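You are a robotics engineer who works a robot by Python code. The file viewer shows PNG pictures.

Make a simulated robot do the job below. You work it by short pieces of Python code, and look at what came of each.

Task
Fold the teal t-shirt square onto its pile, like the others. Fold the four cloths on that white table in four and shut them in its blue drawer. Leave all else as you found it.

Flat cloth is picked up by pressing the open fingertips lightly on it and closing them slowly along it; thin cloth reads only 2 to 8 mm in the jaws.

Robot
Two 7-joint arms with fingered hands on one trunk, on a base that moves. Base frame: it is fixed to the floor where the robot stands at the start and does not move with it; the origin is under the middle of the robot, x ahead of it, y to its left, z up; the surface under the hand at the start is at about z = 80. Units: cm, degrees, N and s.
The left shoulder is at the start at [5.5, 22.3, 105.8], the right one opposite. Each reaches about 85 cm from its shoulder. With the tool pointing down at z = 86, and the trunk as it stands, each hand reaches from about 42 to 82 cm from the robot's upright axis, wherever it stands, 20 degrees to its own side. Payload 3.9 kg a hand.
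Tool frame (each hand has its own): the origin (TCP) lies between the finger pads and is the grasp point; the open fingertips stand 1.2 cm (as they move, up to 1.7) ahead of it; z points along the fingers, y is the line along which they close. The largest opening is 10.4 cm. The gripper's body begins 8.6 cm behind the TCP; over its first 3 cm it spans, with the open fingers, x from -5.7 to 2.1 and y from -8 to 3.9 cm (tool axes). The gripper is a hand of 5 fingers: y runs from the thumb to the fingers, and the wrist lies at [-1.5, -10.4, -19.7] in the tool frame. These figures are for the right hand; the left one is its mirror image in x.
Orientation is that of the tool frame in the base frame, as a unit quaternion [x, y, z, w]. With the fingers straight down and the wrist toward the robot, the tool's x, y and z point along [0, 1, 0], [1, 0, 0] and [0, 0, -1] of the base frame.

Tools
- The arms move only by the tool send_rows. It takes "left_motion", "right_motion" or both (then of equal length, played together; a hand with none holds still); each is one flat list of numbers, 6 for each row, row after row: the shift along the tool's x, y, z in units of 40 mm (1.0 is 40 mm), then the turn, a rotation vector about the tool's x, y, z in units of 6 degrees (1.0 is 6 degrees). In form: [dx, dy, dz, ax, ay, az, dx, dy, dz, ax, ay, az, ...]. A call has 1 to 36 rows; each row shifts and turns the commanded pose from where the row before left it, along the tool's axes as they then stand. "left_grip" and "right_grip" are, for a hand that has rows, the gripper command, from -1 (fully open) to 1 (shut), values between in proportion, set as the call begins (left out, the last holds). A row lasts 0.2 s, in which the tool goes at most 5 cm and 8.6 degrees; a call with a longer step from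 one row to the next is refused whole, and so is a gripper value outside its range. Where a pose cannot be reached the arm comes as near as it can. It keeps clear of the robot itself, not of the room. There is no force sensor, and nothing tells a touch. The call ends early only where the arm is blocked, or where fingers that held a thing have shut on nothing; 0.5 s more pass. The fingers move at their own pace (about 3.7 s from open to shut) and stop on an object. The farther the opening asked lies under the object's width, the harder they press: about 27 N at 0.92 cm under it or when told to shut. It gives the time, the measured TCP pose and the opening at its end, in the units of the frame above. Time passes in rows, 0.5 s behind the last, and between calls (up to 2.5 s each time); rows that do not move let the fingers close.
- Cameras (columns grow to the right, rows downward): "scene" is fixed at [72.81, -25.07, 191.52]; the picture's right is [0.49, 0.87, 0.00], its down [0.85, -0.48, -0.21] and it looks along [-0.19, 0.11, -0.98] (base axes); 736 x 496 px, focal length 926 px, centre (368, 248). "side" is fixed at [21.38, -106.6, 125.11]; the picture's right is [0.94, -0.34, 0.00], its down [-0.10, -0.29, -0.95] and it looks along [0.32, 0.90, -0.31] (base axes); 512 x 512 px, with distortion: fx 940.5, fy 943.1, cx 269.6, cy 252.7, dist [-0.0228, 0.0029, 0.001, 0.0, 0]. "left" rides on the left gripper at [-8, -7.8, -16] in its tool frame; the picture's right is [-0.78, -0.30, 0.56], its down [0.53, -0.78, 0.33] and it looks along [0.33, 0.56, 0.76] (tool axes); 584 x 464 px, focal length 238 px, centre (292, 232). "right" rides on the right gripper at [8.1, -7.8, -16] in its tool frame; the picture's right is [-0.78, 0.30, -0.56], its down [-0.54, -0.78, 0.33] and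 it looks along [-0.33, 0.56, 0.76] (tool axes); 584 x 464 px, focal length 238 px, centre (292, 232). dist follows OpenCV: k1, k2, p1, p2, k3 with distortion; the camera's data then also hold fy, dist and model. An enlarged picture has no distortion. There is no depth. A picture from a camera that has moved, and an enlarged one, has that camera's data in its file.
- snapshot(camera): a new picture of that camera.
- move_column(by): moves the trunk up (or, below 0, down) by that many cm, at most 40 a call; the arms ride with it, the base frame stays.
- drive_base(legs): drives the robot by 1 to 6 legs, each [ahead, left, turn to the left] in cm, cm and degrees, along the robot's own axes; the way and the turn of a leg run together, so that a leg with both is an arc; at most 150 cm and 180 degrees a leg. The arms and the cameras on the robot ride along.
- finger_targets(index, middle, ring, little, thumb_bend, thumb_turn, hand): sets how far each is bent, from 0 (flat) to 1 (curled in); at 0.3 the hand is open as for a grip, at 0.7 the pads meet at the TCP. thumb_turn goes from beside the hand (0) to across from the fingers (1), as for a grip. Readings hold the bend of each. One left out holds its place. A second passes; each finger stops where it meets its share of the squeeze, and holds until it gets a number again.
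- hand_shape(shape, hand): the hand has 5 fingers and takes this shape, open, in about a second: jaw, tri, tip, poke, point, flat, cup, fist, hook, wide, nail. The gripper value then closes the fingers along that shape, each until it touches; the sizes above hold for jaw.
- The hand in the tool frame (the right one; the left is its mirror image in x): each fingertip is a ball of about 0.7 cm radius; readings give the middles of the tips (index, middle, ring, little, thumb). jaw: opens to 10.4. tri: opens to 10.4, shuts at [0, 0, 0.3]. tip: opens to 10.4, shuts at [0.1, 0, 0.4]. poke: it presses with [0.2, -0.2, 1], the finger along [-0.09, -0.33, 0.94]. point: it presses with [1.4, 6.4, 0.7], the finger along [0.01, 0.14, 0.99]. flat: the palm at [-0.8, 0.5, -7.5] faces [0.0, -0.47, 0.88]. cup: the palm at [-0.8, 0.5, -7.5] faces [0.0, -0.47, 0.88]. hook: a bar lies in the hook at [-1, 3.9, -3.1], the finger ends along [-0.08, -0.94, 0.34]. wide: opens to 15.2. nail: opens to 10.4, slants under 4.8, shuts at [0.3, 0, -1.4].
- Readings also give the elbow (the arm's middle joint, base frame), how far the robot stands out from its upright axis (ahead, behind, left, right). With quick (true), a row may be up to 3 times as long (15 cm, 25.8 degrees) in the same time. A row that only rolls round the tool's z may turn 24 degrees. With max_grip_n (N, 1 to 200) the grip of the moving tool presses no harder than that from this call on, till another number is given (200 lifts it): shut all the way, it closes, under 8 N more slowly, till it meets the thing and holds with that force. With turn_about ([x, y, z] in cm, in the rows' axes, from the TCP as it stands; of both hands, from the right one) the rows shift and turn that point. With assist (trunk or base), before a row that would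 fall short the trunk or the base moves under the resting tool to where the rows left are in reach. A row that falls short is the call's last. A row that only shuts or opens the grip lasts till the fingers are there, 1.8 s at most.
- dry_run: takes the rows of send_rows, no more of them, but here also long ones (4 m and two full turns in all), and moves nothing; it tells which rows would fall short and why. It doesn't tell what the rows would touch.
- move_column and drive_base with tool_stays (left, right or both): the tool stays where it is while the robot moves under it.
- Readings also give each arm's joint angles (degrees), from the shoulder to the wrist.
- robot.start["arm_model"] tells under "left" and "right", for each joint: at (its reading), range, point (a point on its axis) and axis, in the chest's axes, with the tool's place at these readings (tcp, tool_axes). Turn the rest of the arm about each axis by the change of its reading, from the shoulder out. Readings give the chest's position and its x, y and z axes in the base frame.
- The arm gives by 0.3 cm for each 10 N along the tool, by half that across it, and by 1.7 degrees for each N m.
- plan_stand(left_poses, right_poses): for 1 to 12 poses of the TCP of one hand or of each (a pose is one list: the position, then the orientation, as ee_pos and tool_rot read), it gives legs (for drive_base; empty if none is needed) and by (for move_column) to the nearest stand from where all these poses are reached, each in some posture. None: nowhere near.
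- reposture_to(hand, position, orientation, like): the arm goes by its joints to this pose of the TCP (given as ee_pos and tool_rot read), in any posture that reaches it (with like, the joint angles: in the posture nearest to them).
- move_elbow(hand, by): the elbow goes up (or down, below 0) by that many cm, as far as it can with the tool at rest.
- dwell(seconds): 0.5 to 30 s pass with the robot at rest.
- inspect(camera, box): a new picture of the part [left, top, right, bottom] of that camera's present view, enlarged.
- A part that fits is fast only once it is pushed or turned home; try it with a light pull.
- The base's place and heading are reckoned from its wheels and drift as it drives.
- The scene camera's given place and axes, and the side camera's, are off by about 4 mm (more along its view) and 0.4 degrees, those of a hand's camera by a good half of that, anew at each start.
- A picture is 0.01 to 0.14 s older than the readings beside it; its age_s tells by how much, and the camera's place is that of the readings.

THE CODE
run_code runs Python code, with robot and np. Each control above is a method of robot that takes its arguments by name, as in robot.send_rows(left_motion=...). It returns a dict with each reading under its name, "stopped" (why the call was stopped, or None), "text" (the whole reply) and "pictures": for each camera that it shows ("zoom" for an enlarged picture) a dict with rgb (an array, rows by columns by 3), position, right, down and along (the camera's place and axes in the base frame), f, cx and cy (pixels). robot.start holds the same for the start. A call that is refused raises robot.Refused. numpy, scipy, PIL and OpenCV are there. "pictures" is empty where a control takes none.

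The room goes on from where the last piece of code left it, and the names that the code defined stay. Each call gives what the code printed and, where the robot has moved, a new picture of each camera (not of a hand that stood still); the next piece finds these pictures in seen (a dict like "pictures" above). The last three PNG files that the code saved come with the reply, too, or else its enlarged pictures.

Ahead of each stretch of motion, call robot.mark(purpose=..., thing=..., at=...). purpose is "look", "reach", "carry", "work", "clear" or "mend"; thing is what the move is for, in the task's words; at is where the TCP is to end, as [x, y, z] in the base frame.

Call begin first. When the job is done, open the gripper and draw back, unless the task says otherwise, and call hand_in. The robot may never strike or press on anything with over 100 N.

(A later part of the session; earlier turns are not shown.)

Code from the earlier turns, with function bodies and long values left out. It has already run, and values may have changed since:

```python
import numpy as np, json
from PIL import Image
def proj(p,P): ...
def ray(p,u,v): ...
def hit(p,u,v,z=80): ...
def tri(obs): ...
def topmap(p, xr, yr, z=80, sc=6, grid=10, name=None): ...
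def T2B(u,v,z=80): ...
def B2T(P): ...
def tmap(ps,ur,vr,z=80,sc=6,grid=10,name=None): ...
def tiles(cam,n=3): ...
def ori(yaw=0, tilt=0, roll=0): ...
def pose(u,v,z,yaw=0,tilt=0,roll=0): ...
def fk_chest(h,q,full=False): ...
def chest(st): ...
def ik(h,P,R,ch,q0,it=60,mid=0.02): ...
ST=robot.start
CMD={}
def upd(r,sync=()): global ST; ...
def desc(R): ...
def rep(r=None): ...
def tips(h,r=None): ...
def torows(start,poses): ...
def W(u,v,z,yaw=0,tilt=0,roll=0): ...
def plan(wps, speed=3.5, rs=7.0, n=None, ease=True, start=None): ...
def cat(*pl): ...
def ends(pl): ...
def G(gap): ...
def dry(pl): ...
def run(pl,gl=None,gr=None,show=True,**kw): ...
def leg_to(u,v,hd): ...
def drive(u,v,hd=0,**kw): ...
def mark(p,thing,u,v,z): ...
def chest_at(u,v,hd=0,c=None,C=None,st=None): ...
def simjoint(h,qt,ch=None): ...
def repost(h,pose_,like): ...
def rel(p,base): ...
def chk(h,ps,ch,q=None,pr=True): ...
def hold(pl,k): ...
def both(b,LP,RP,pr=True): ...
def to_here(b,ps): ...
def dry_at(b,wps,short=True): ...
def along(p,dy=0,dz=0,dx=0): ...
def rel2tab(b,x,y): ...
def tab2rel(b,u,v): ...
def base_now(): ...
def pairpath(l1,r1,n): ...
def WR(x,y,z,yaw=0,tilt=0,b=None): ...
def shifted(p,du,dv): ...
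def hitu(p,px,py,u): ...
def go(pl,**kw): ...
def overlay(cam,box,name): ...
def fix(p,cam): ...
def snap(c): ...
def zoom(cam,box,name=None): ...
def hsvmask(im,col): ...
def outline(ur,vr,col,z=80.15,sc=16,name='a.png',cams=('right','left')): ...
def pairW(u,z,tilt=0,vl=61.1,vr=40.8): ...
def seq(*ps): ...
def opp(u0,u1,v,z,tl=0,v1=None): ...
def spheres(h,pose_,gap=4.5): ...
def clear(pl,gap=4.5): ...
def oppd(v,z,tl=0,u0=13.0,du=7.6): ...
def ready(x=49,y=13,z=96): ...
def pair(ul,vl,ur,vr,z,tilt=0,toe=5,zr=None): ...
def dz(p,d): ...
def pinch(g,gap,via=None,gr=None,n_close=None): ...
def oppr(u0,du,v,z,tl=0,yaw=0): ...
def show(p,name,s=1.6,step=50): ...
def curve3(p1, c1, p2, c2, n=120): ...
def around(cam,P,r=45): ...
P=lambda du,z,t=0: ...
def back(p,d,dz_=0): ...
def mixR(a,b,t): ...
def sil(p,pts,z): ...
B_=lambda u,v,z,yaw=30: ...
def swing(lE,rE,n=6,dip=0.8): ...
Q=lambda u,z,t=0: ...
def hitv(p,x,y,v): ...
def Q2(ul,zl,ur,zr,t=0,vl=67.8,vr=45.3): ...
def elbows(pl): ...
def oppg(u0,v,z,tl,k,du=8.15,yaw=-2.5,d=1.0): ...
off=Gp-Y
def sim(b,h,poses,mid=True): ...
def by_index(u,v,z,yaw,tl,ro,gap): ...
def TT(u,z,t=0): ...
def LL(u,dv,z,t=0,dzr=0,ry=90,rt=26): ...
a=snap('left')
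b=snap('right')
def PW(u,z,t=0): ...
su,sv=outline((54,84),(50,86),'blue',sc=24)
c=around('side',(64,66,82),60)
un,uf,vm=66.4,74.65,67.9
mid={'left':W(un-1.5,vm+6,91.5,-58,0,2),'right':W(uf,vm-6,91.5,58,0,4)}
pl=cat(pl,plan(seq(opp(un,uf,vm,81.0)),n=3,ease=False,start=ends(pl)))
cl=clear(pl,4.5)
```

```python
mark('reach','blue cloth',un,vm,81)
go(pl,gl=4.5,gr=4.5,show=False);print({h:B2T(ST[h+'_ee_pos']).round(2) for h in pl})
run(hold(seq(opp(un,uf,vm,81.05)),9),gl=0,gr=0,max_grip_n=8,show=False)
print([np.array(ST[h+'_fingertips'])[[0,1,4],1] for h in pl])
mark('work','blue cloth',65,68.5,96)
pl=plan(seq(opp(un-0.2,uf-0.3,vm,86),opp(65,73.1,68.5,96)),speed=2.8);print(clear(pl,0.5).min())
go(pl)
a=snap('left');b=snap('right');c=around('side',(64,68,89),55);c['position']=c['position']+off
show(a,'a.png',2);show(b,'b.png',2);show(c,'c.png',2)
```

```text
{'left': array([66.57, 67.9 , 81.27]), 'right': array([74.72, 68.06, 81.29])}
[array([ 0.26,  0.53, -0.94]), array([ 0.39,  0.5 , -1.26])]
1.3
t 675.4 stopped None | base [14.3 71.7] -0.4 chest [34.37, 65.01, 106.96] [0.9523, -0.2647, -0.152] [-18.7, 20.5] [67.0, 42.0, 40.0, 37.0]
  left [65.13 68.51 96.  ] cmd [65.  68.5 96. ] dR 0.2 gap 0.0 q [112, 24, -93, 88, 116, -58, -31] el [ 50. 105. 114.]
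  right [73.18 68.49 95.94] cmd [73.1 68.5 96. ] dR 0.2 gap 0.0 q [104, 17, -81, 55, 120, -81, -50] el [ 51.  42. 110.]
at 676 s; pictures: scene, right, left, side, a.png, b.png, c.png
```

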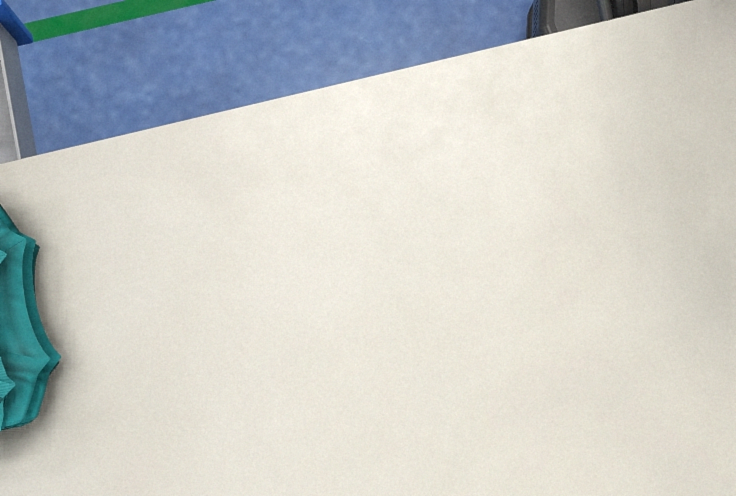

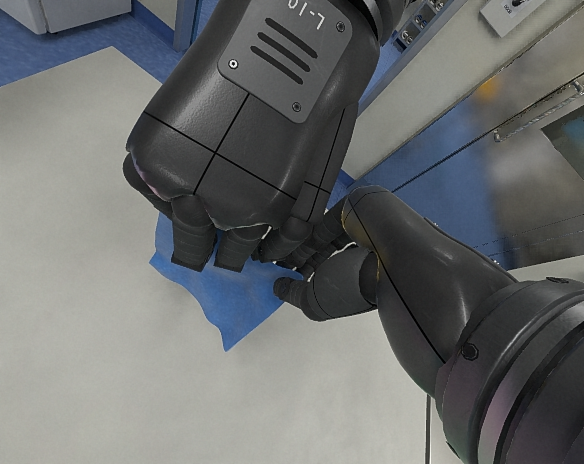

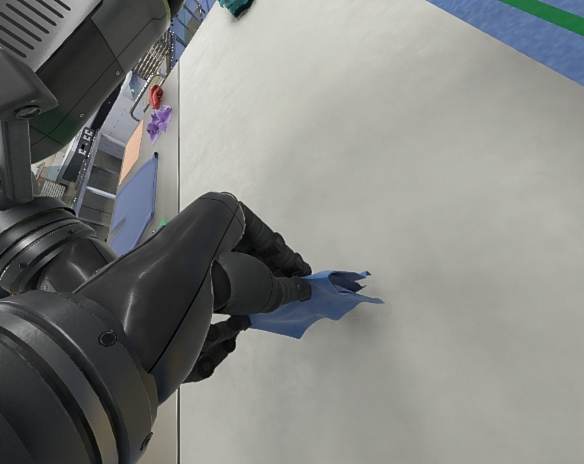

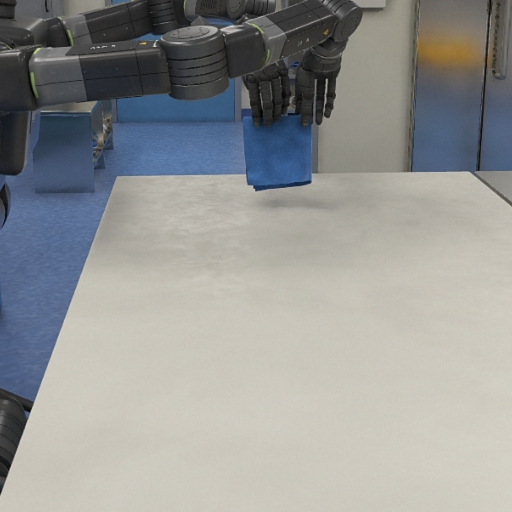

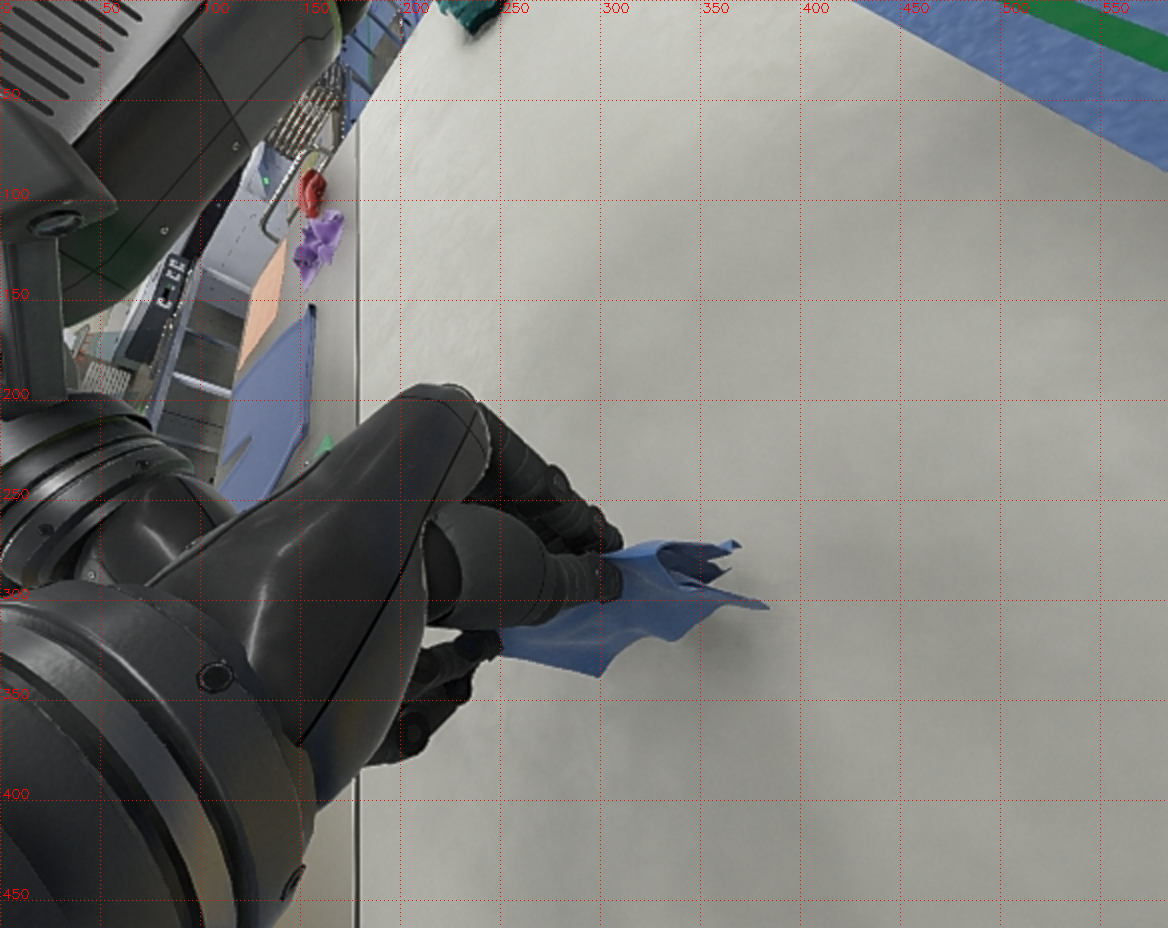

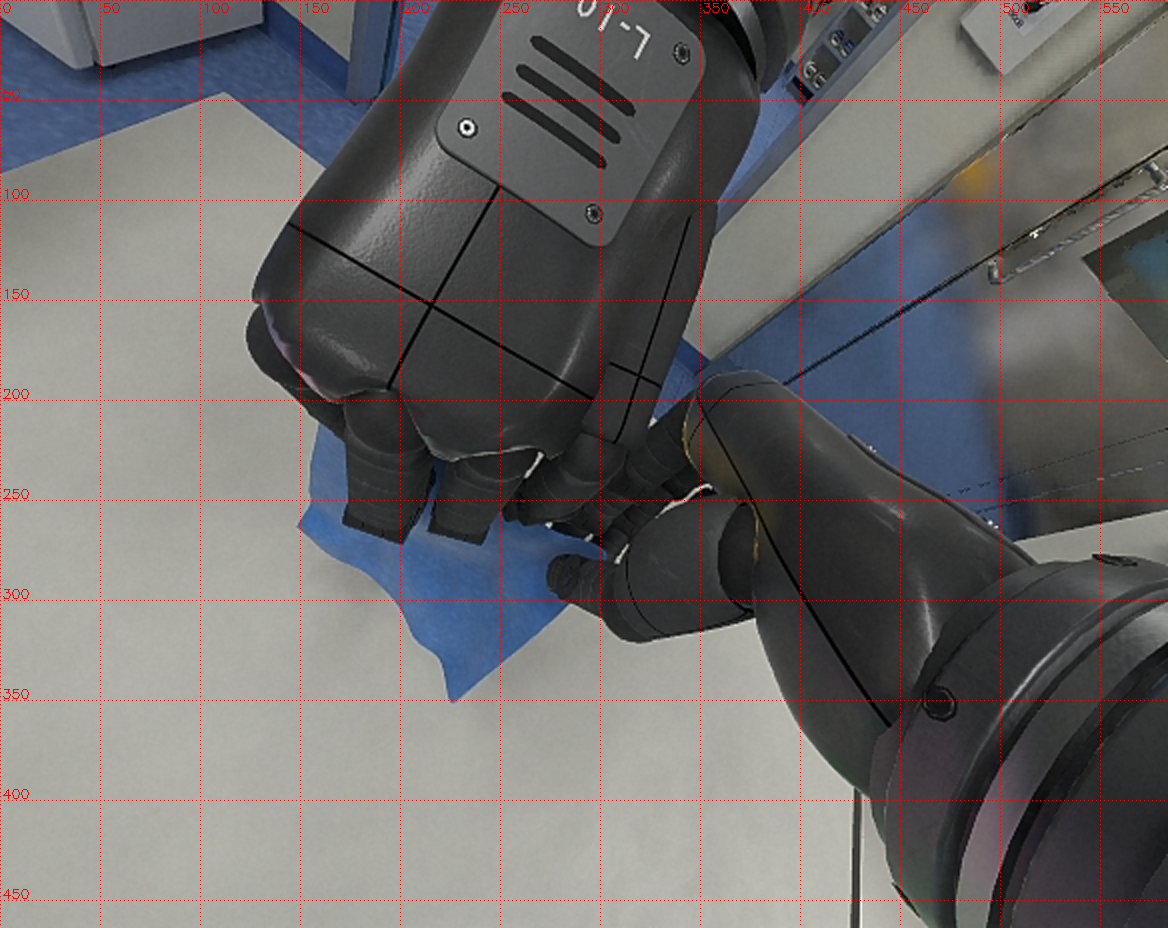

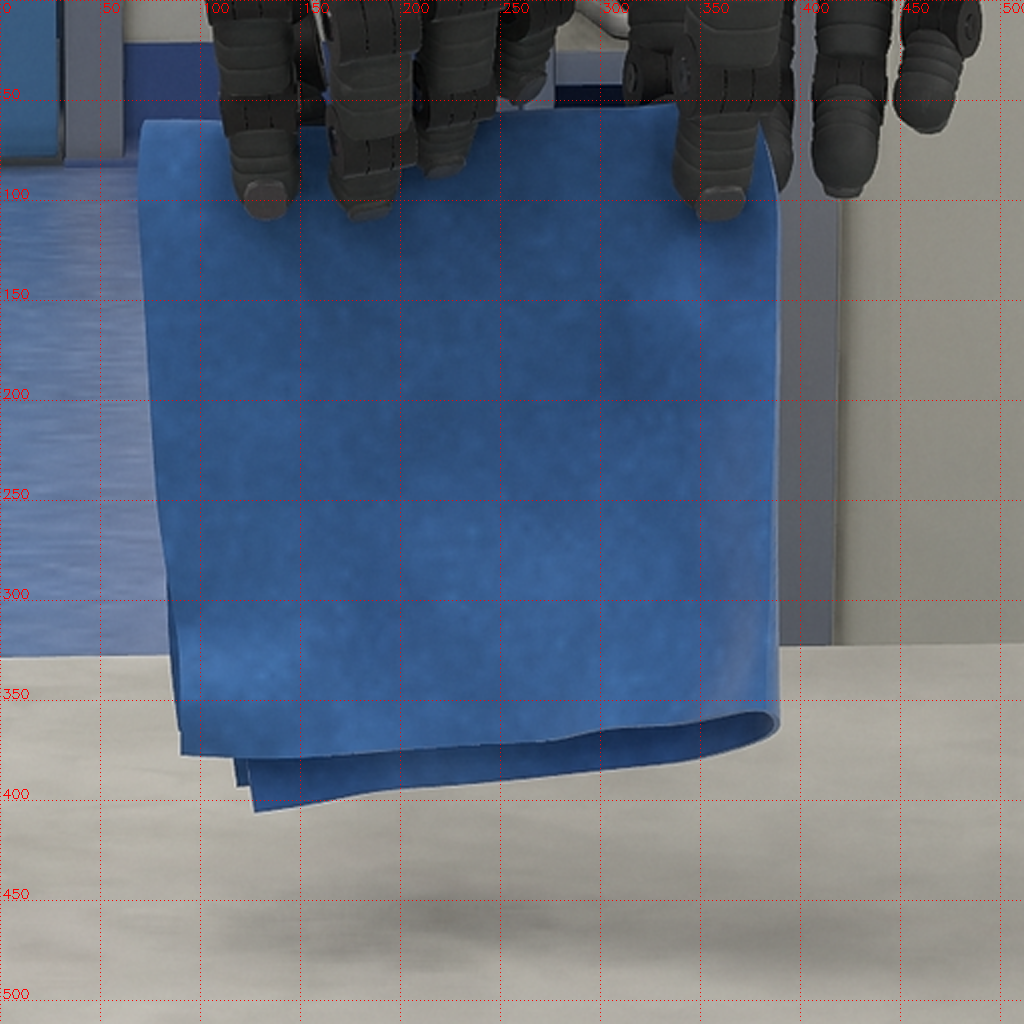

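```python
print(leg_to(-38.5,-45,-2.5))
mark('carry','blue cloth',12,-50,96)
r=drive(-38.5,-45,-2.5)
a=snap('left');b=snap('right')
show(a,'a.png',2);show(b,'b.png',2)
Image.fromarray(tmap([b,a],(-8,34),(-92,-36),z=61.8,sc=18,grid=5)).save('c.png')
```

```text
[-49.78211313836064, -118.03985712639572, -2.0999999999999996]
t 682.7 stopped None | base [-38.3 -46.4] -2.3 chest [-47.42, -35.02, 106.96] [0.943, -0.296, -0.152] [-18.7, 20.4] [67.0, 42.0, 40.0, 37.0]
  left [ 12.32 -51.08  95.94] cmd [ 12.32 -51.08  95.94] dR 0.0 gap 0.0 q [112, 24, -93, 88, 116, -58, -31] el [ -2. -14. 114.]
  right [ 20.35 -51.35  95.93] cmd [ 20.35 -51.35  95.93] dR 0.0 gap 0.0 q [104, 17, -81, 55, 120, -81, -50] el [ -2. -78. 110.]
at 683 s; pictures: scene, right, left, side, a.png, b.png, c.png
```

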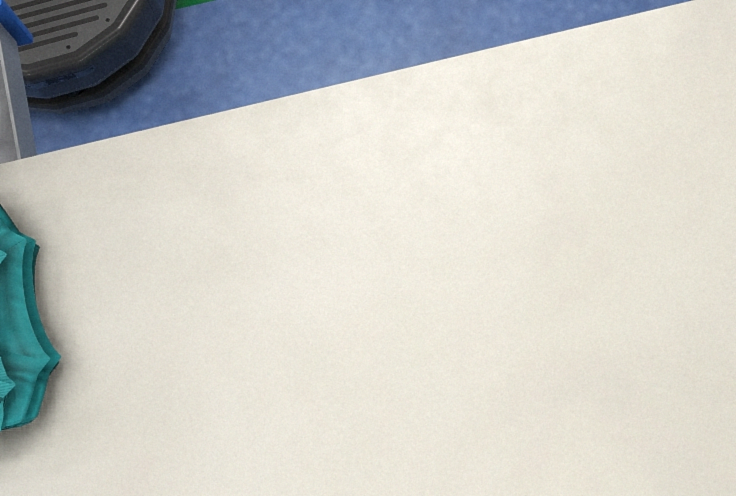

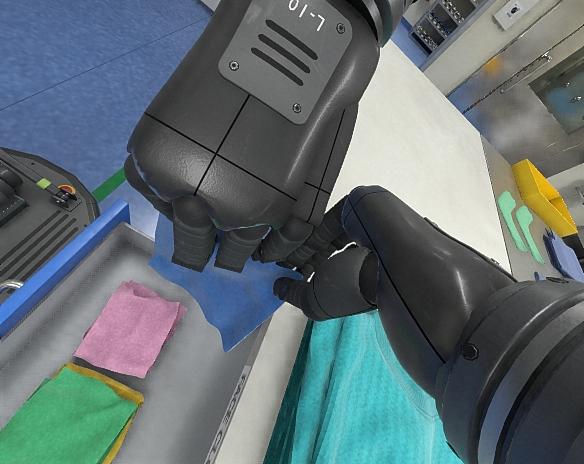

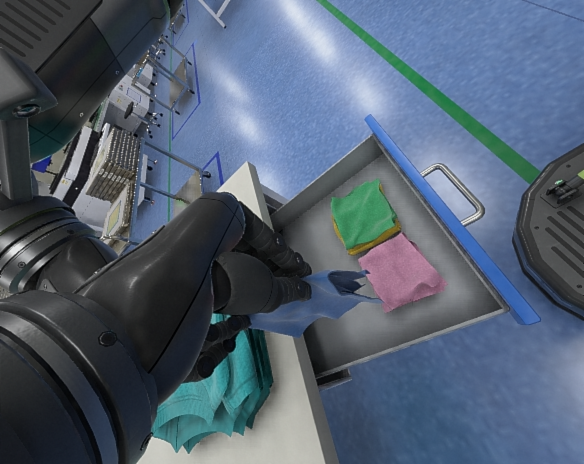

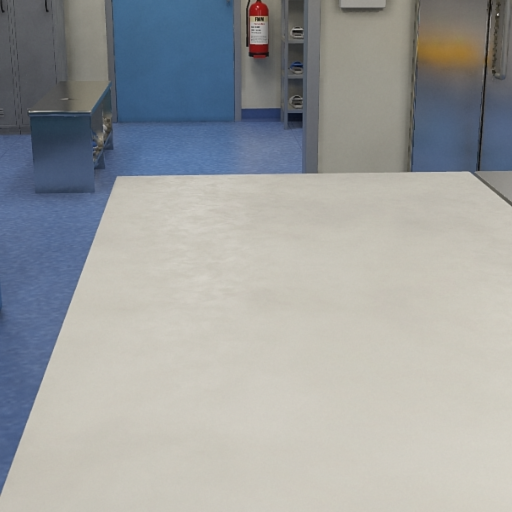

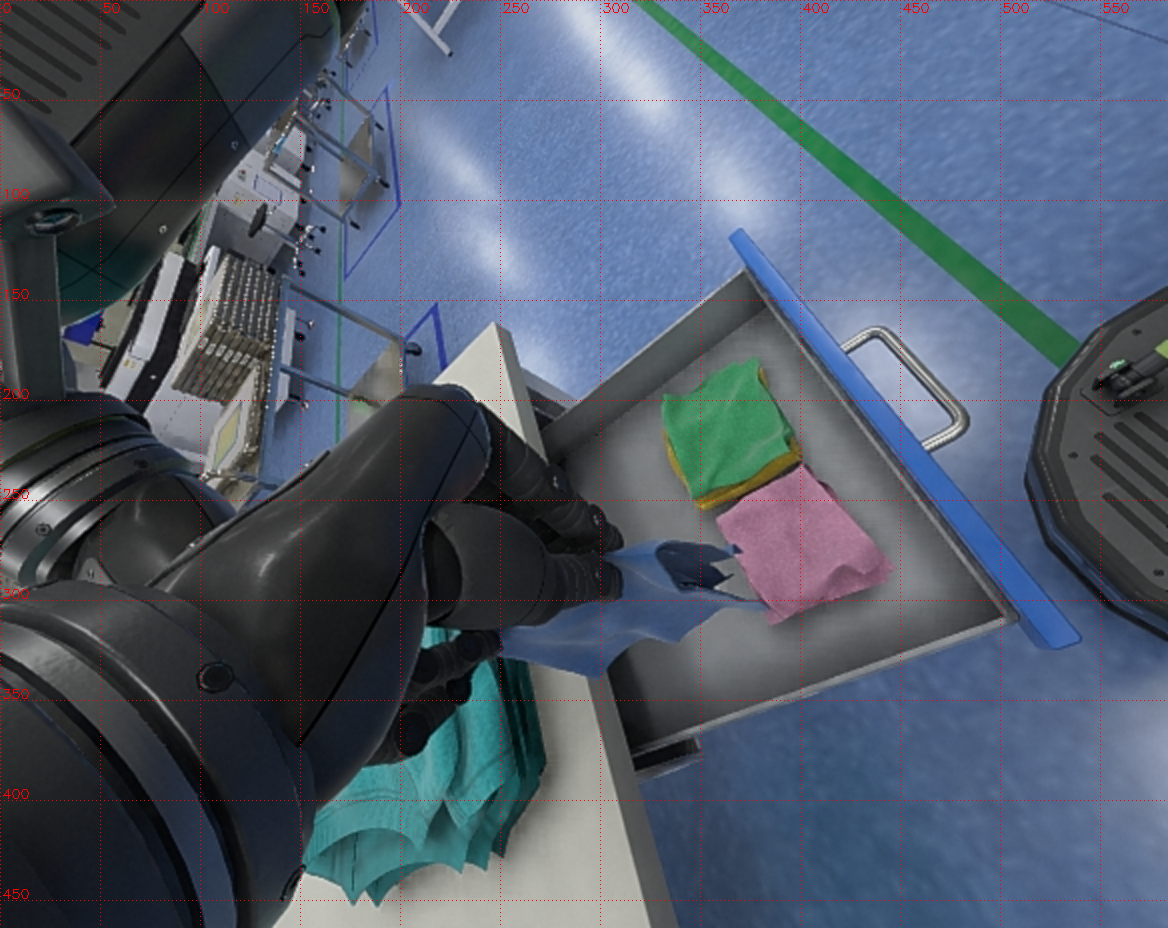

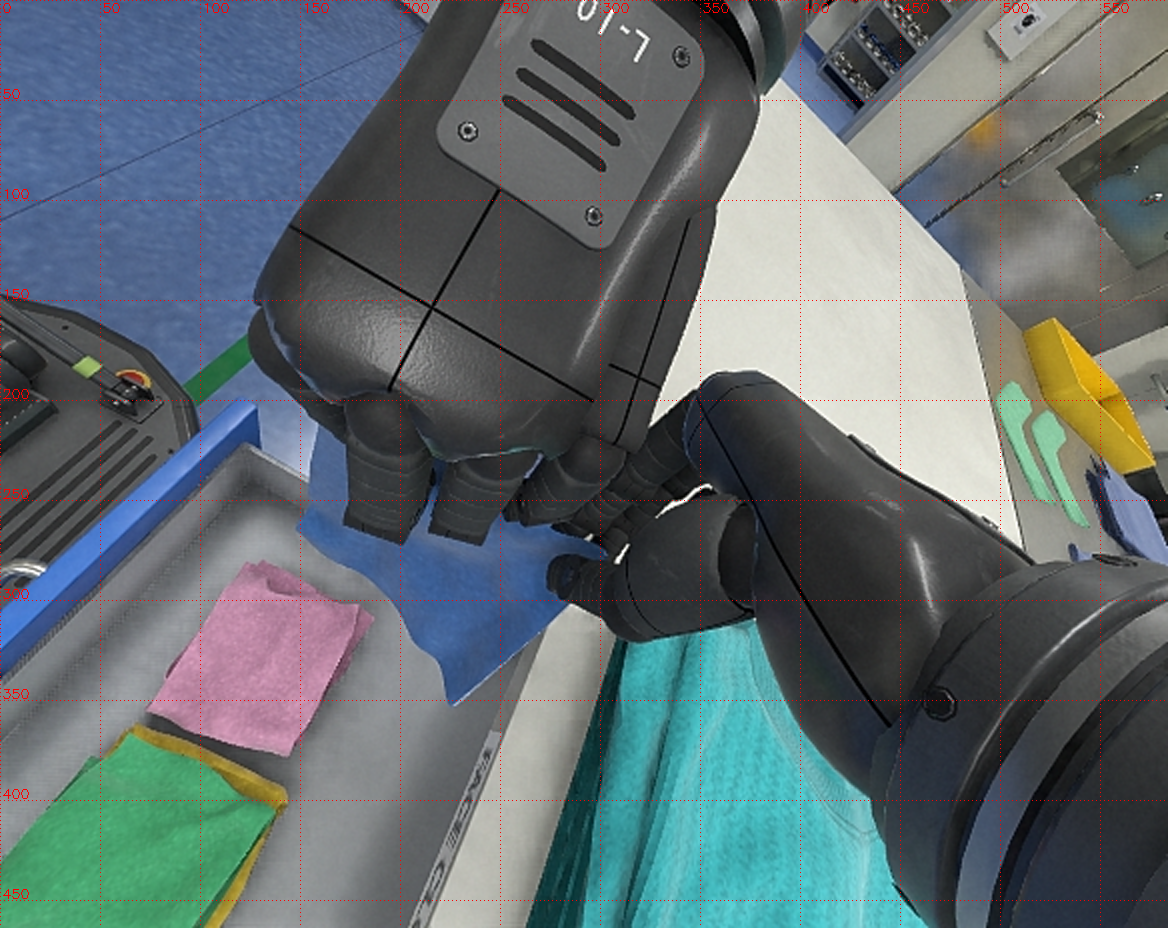

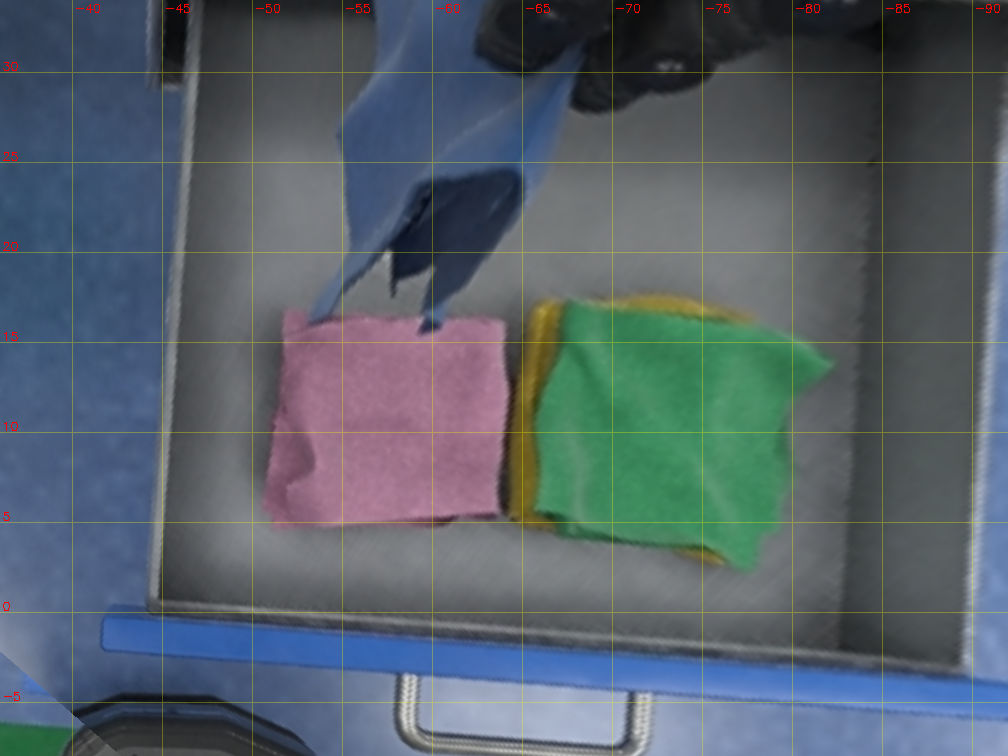

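```python
a=zoom('left',[335,205,475,316]);b=zoom('right',[45,265,215,400])
show(a,'a.png',2);show(b,'b.png',2)
A_=snap('left');B_=snap('right')
for p in [(249,162),(270,226),(295,336),(324,462)]: print('table edge L',B2T(hit(A_,*p,80)).round(1))
for p in [(285,310),(250,366),(217,462)]: print('table edge R',B2T(hit(B_,*p,80)).round(1))
for p in [(503,310),(372,135)]: print('wall top',B2T(hit(A_,*p,68.8)).round(1))
X,e=tri([(A_,503,310),(B_,126,222)]);print(B2T(X).round(1),e)
for p in [(440,166),(481,210),(423,176),(461,223)]: print('handle',B2T(hit(A_,*p,65.7)).round(1))
```

```text
table edge L [ 22.6 -93.1  80. ]
table edge L [ 23.2 -72.3  80. ]
table edge L [ 25.7 -51.7  80. ]
table edge L [ 27.4 -37.3  80. ]
table edge R [ 28.  -49.4  80. ]
table edge R [ 25.6 -57.6  80. ]
table edge R [ 25.4 -66.7  80. ]
wall top [  1.1 -44.3  68.8]
wall top [ -2.3 -82.9  68.8]
[  1.3 -44.2  70. ] [np.float64(0.18), np.float64(0.18)]
handle [ -7.1 -68.6  65.7]
handle [ -6.3 -57.8  65.7]
handle [ -4.  -69.1  65.7]
handle [ -2.9 -57.7  65.7]
at 684 s; pictures: a.png, b.png
```

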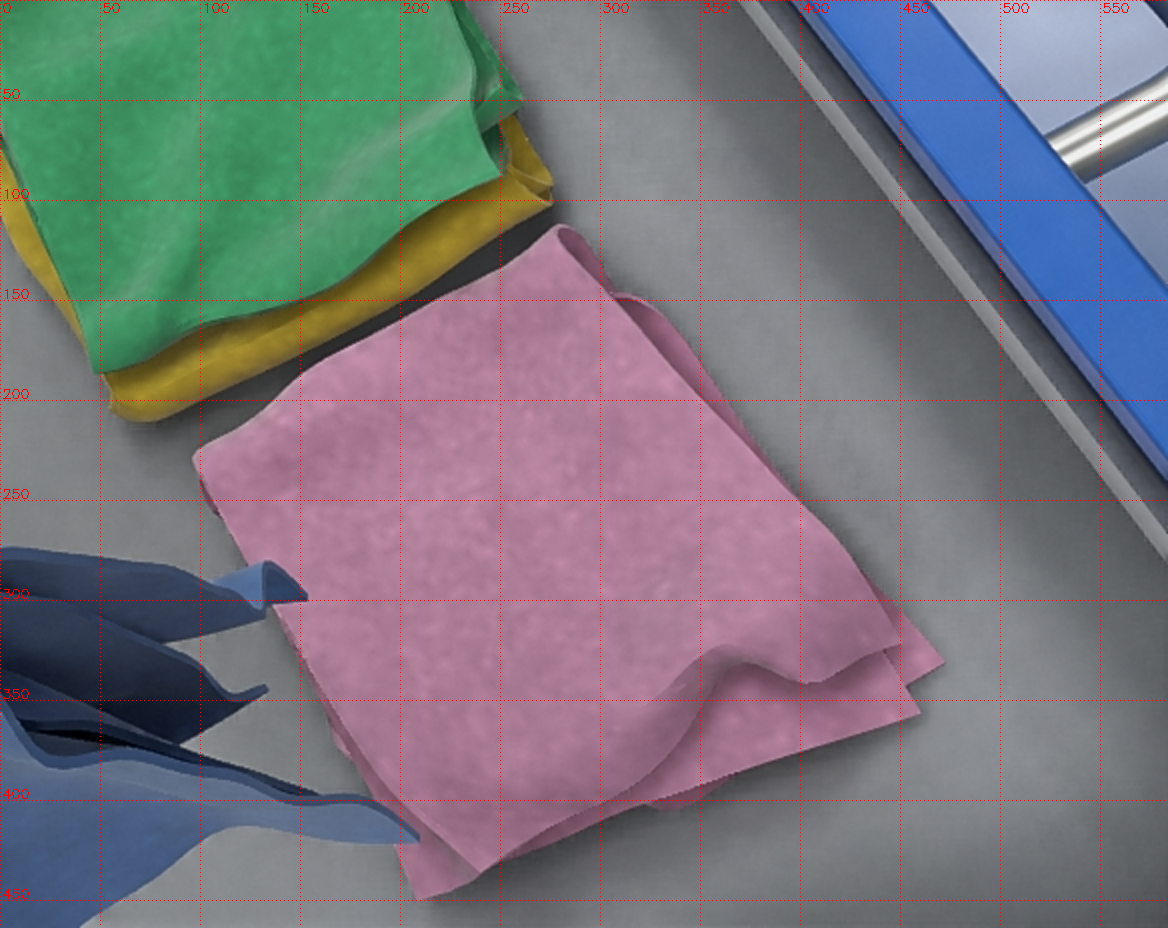

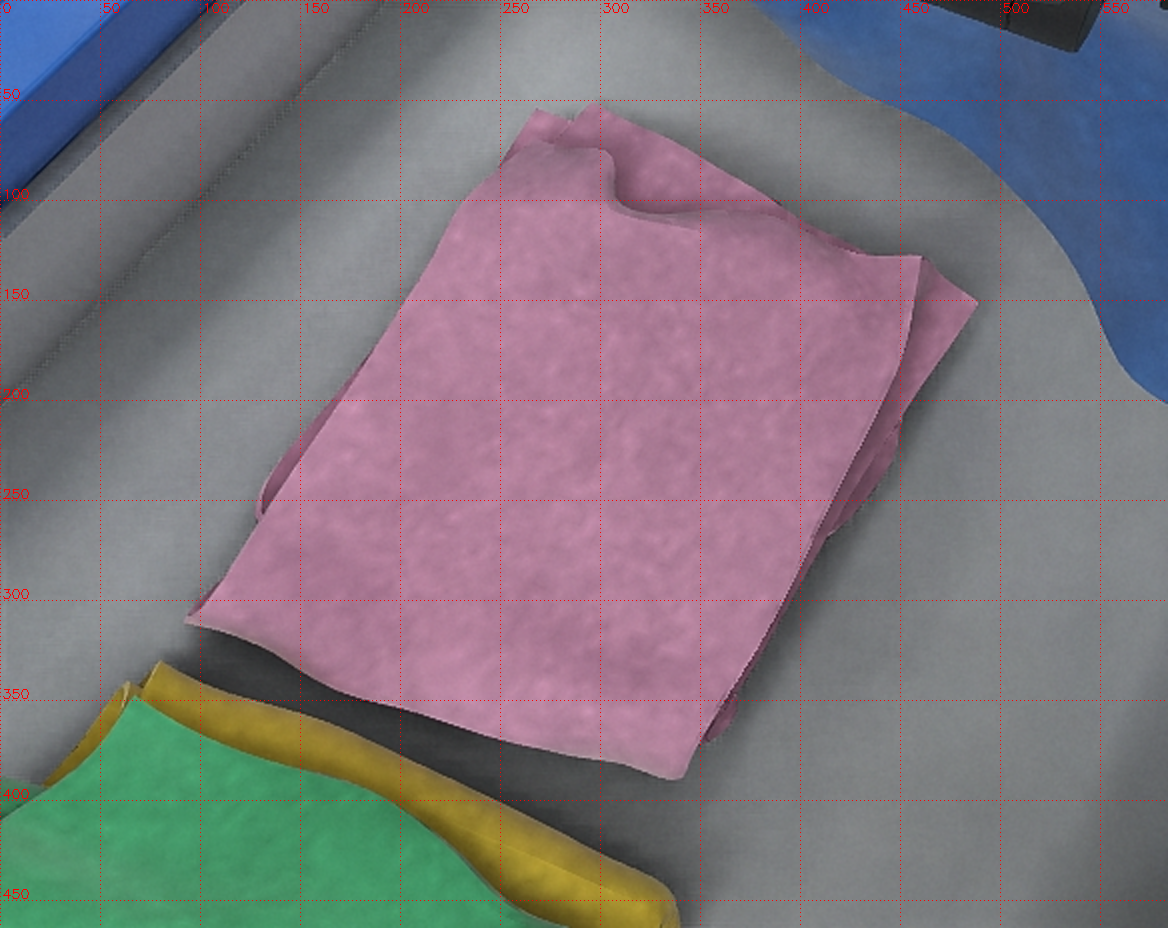

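```python
for nm,p,q in [('near-left a',(472,331),(268,55)),('near-left b',(460,356),(298,52)),('far-left',(209,450),(488,151)),('far-left top',(240,436),(460,129)),('near-right',(280,113),(93,310)),('far-right',(96,228),(338,389)),('hump',(362,323),(305,77))]:
    X,e=tri([(a,*p),(b,*q)]);print(nm,B2T(X).round(1),e)
Image.fromarray(np.hstack([tmap(A_,(15,40),(-75,-35),z=80,sc=14,grid=5),tmap(B_,(15,40),(-75,-35),z=80,sc=14,grid=5)])).save('a.png')
print(B2T(CMD['left'][0]),B2T(CMD['right'][0]))
```

```text
near-left a [  4.7 -51.1  61.8] [np.float64(0.11), np.float64(0.11)]
near-left b [  5.7 -50.4  61.8] [np.float64(0.18), np.float64(0.18)]
far-left [ 16.5 -51.6  63. ] [np.float64(0.1), np.float64(0.1)]
far-left top [ 14.7 -51.3  64.2] [np.float64(0.1), np.float64(0.1)]
near-right [  5.3 -63.   63.4] [np.float64(0.07), np.float64(0.07)]
far-right [ 15.6 -63.1  63.9] [np.float64(0.02), np.float64(0.02)]
hump [  7.5 -52.3  67.4] [np.float64(0.1), np.float64(0.1)]
[ 12.32265092 -51.07595006  95.94      ] [ 20.34571579 -51.35204815  95.93      ]
at 684 s; pictures: a.png
```

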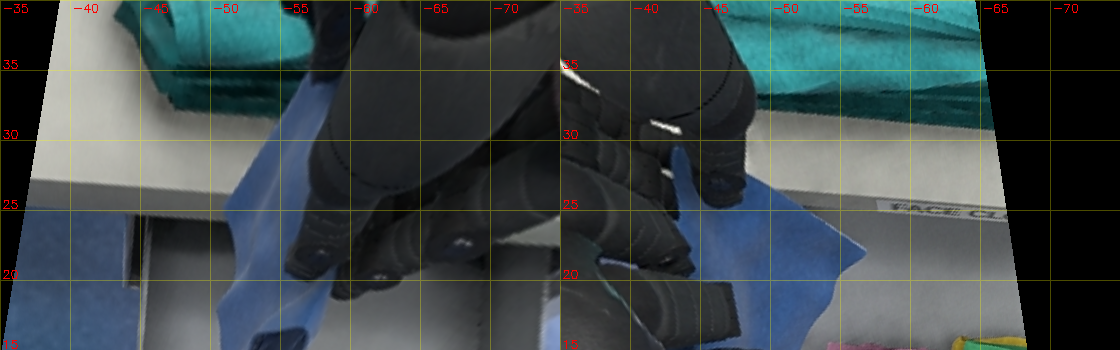

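```python
for nm,p in {'c1 right outer':(153,298),'c1b':(132,283),'c2 inner':(132,345),'c3 left outer':(208,418),'c4 inner left':(160,398),'c3 hem':(120,413)}.items(): print(nm,B2T(hit(a,*p,84.4)).round(1))
for p in [(300,338),(312,322),(338,320),(358,303)]: print('left hem',B2T(hit(A_,*p,84.4)).round(1))
for p in [(226,352),(219,327),(200,303),(175,284),(149,263)]: print('right hem',B2T(hit(B_,*p,84.6)).round(1))
z1=zoom('left',[300,255,400,335]);show(z1,'a.png',2)
z2=zoom('left',[318,168,418,248]);show(z2,'b.png',2)
```

```text
c1 right outer [  9.7 -51.9  84.4]
c1b [ 10.  -52.5  84.4]
c2 inner [ 10.8 -51.1  84.4]
c3 left outer [ 10.  -48.6  84.4]
c4 inner left [ 10.9 -49.5  84.4]
c3 hem [ 12.  -49.7  84.4]
left hem [ 21.8 -50.   84.4]
left hem [ 19.3 -50.9  84.4]
left hem [ 15.8 -49.6  84.4]
left hem [ 12.6 -50.1  84.4]
right hem [ 20.8 -57.4  84.6]
right hem [ 19.  -55.4  84.6]
right hem [ 16.1 -53.9  84.6]
right hem [ 12.9 -53.1  84.6]
right hem [  9.6 -52.2  84.6]
at 684 s; pictures: a.png, b.png
```

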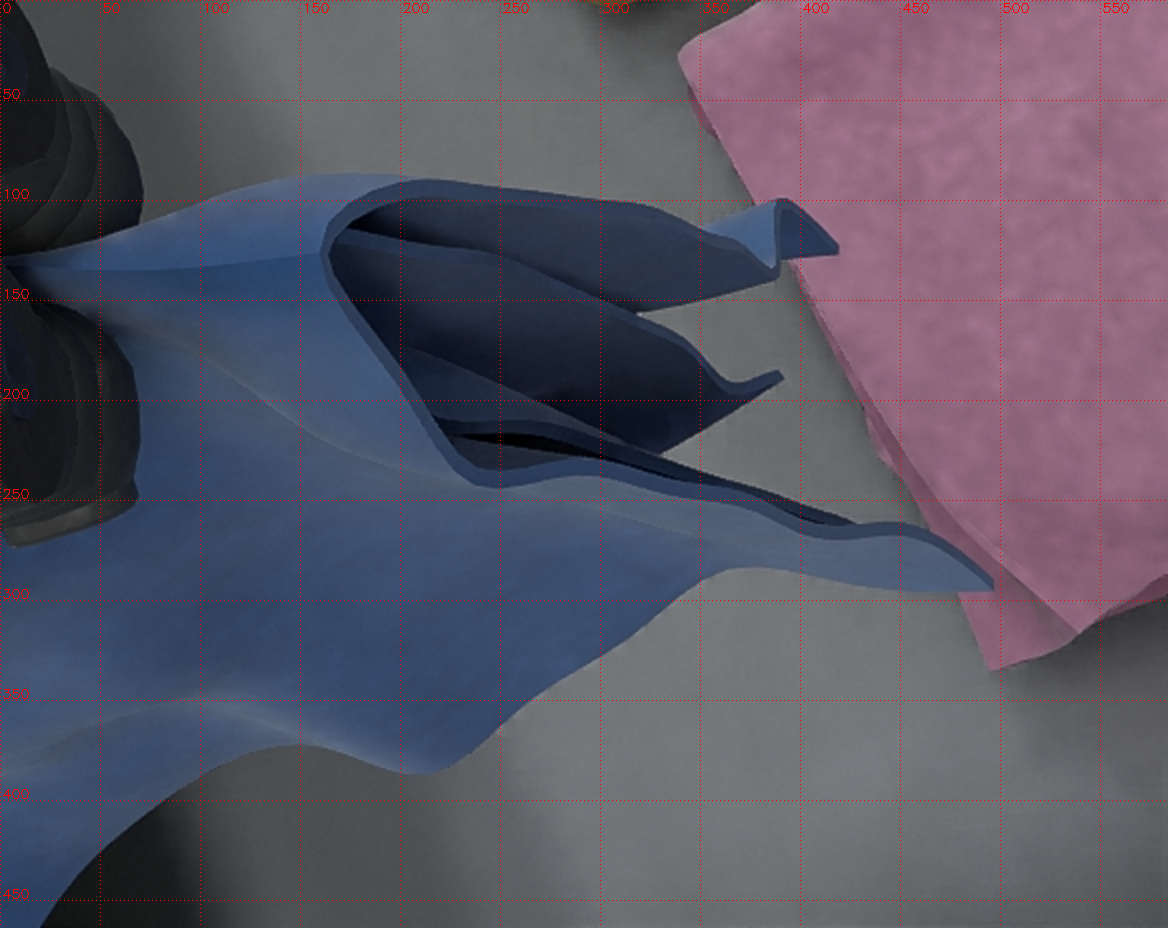

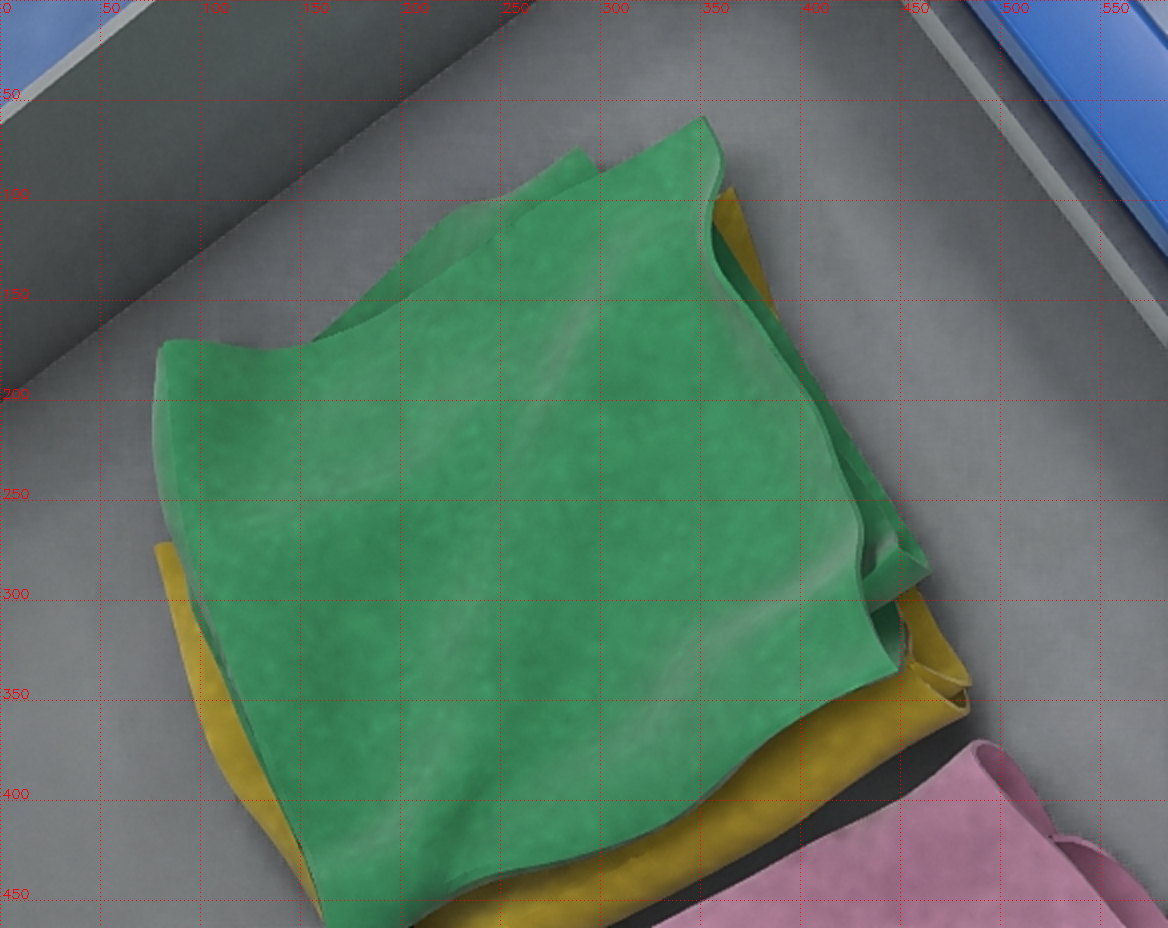

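```python
hd=np.radians(-4.3)
def DR(P):  # told table frame -> drawer frame, origin at the inner front-left corner
    d=np.atleast_2d(P)[:,:2]-np.array([0.6,-44.75]);c_,s_=np.cos(hd),np.sin(hd)
    return np.c_[d[:,0]*c_+d[:,1]*s_,-d[:,0]*s_+d[:,1]*c_,np.atleast_2d(P)[:,2]]
def boxd(Q,lo,hi): return np.linalg.norm(np.maximum(np.maximum(np.array(lo)-Q,Q-np.array(hi)),0),axis=1)
def wallclear(pl,gap):
    out=[]
    for i in range(len(pl['left'])):
        row=[]
        for lo,hi in (((0,0,60),(40,0.7,69.6)),((-3,-45,60),(0,3,72.5)),((26,-60,69),(90,60,80))):
            m=99
            for h in pl:
                S,r_=spheres(h,pl[h][i],gap);Q=DR(np.array([B2T(x) for x in S]));m=min(m,(boxd(Q,lo,hi)-r_).min())
            row.append(m)
        out.append(row)
    return np.round(np.min(out,0),1)
def OP(v,z,tl=0): return oppr(7.0+(v+51.8)*0.06,8.05,v,z,tl,-3)
pl=plan(seq(OP(-57.5,88),OP(-63.3,80),OP(-63.9,76.2),OP(-63.4,74.5),OP(-61,72.3,1),OP(-55.5,68.2,2),OP(-51.9,65.7,3)),speed=2.6)
print(len(pl['left']),clear(pl,0.5).min(),wallclear(pl,0.5));elbows(pl);print(dry(pl)[:60])
rl=plan(seq(OP(-51.6,65.8,2),OP(-51.5,71,0),OP(-53,80,0)),start=ends(pl));print(wallclear(rl,2.4),clear(rl,2.4).min())
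for p in [(503,310),(420,343),(350,366)]: print(DR(B2T(hit(A_,*p,69.3))).round(1))
print(DR(np.array([[26.2,-52,80],[25.3,-65,80]])))
```

```text
18 1.2 [1.3 4.  3.9]
left lowest elbow [ -9. -15.  85.] [ 55.  21. -67.  89.  69. -56. -39.]
right lowest elbow [ -7. -78.  89.] [ 64.  19. -64.  63.  86. -69. -56.]
every row is in reach
left fingertips at the last pose, as n
[1.5 4.  4. ] 1.2
[[ 0.4  0.5 69.3]]
[[11.7  0.9 69.3]]
[[24.   0.7 69.3]]
[[ 26.07153519  -5.31013681  80.        ]
 [ 26.14879202 -18.3410244   80.        ]]
at 684 s; pictures: scene, side
```

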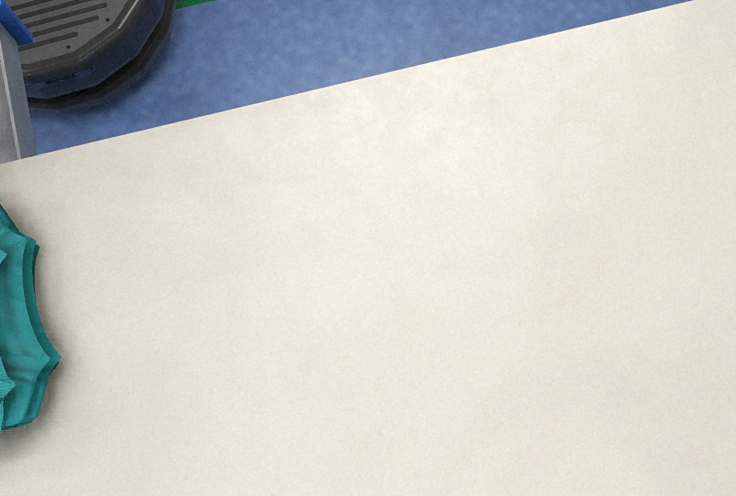

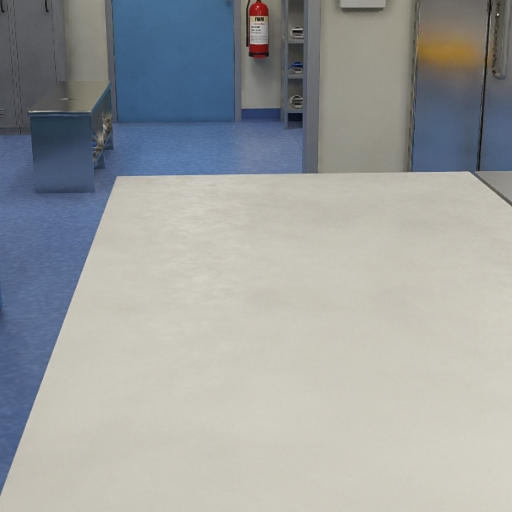

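```python
pl=plan(seq(OP(-57.5,88),OP(-63.0,80),OP(-63.7,76.0)),speed=3.0)
mark('carry','blue cloth',7,-51.9,65.7)
go(pl)
a=around('left',(8,-63,65),75);b=around('right',(13,-66,65),75)
show(a,'a.png',2);show(b,'b.png',2)
```

```text
t 687.1 stopped None | base [-38.3 -46.4] -2.3 chest [-47.52, -35.18, 106.99] [0.9432, -0.2958, -0.1513] [-18.7, 20.4] [61.0, 42.0, 29.0, 49.0]
  left [  6.32 -63.7   75.97] cmd [  6.29 -63.7   76.  ] dR 0.1 gap 0.0 q [97, 4, -108, 84, 94, -35, -14] el [  1. -25. 105.]
  right [ 14.34 -64.1   76.05] cmd [ 14.32 -64.12  76.  ] dR 0.2 gap 0.0 q [84, 41, -85, 76, 114, -66, -61] el [ -9. -89. 100.]
at 688 s; pictures: scene, right, left, side, a.png, b.png
```

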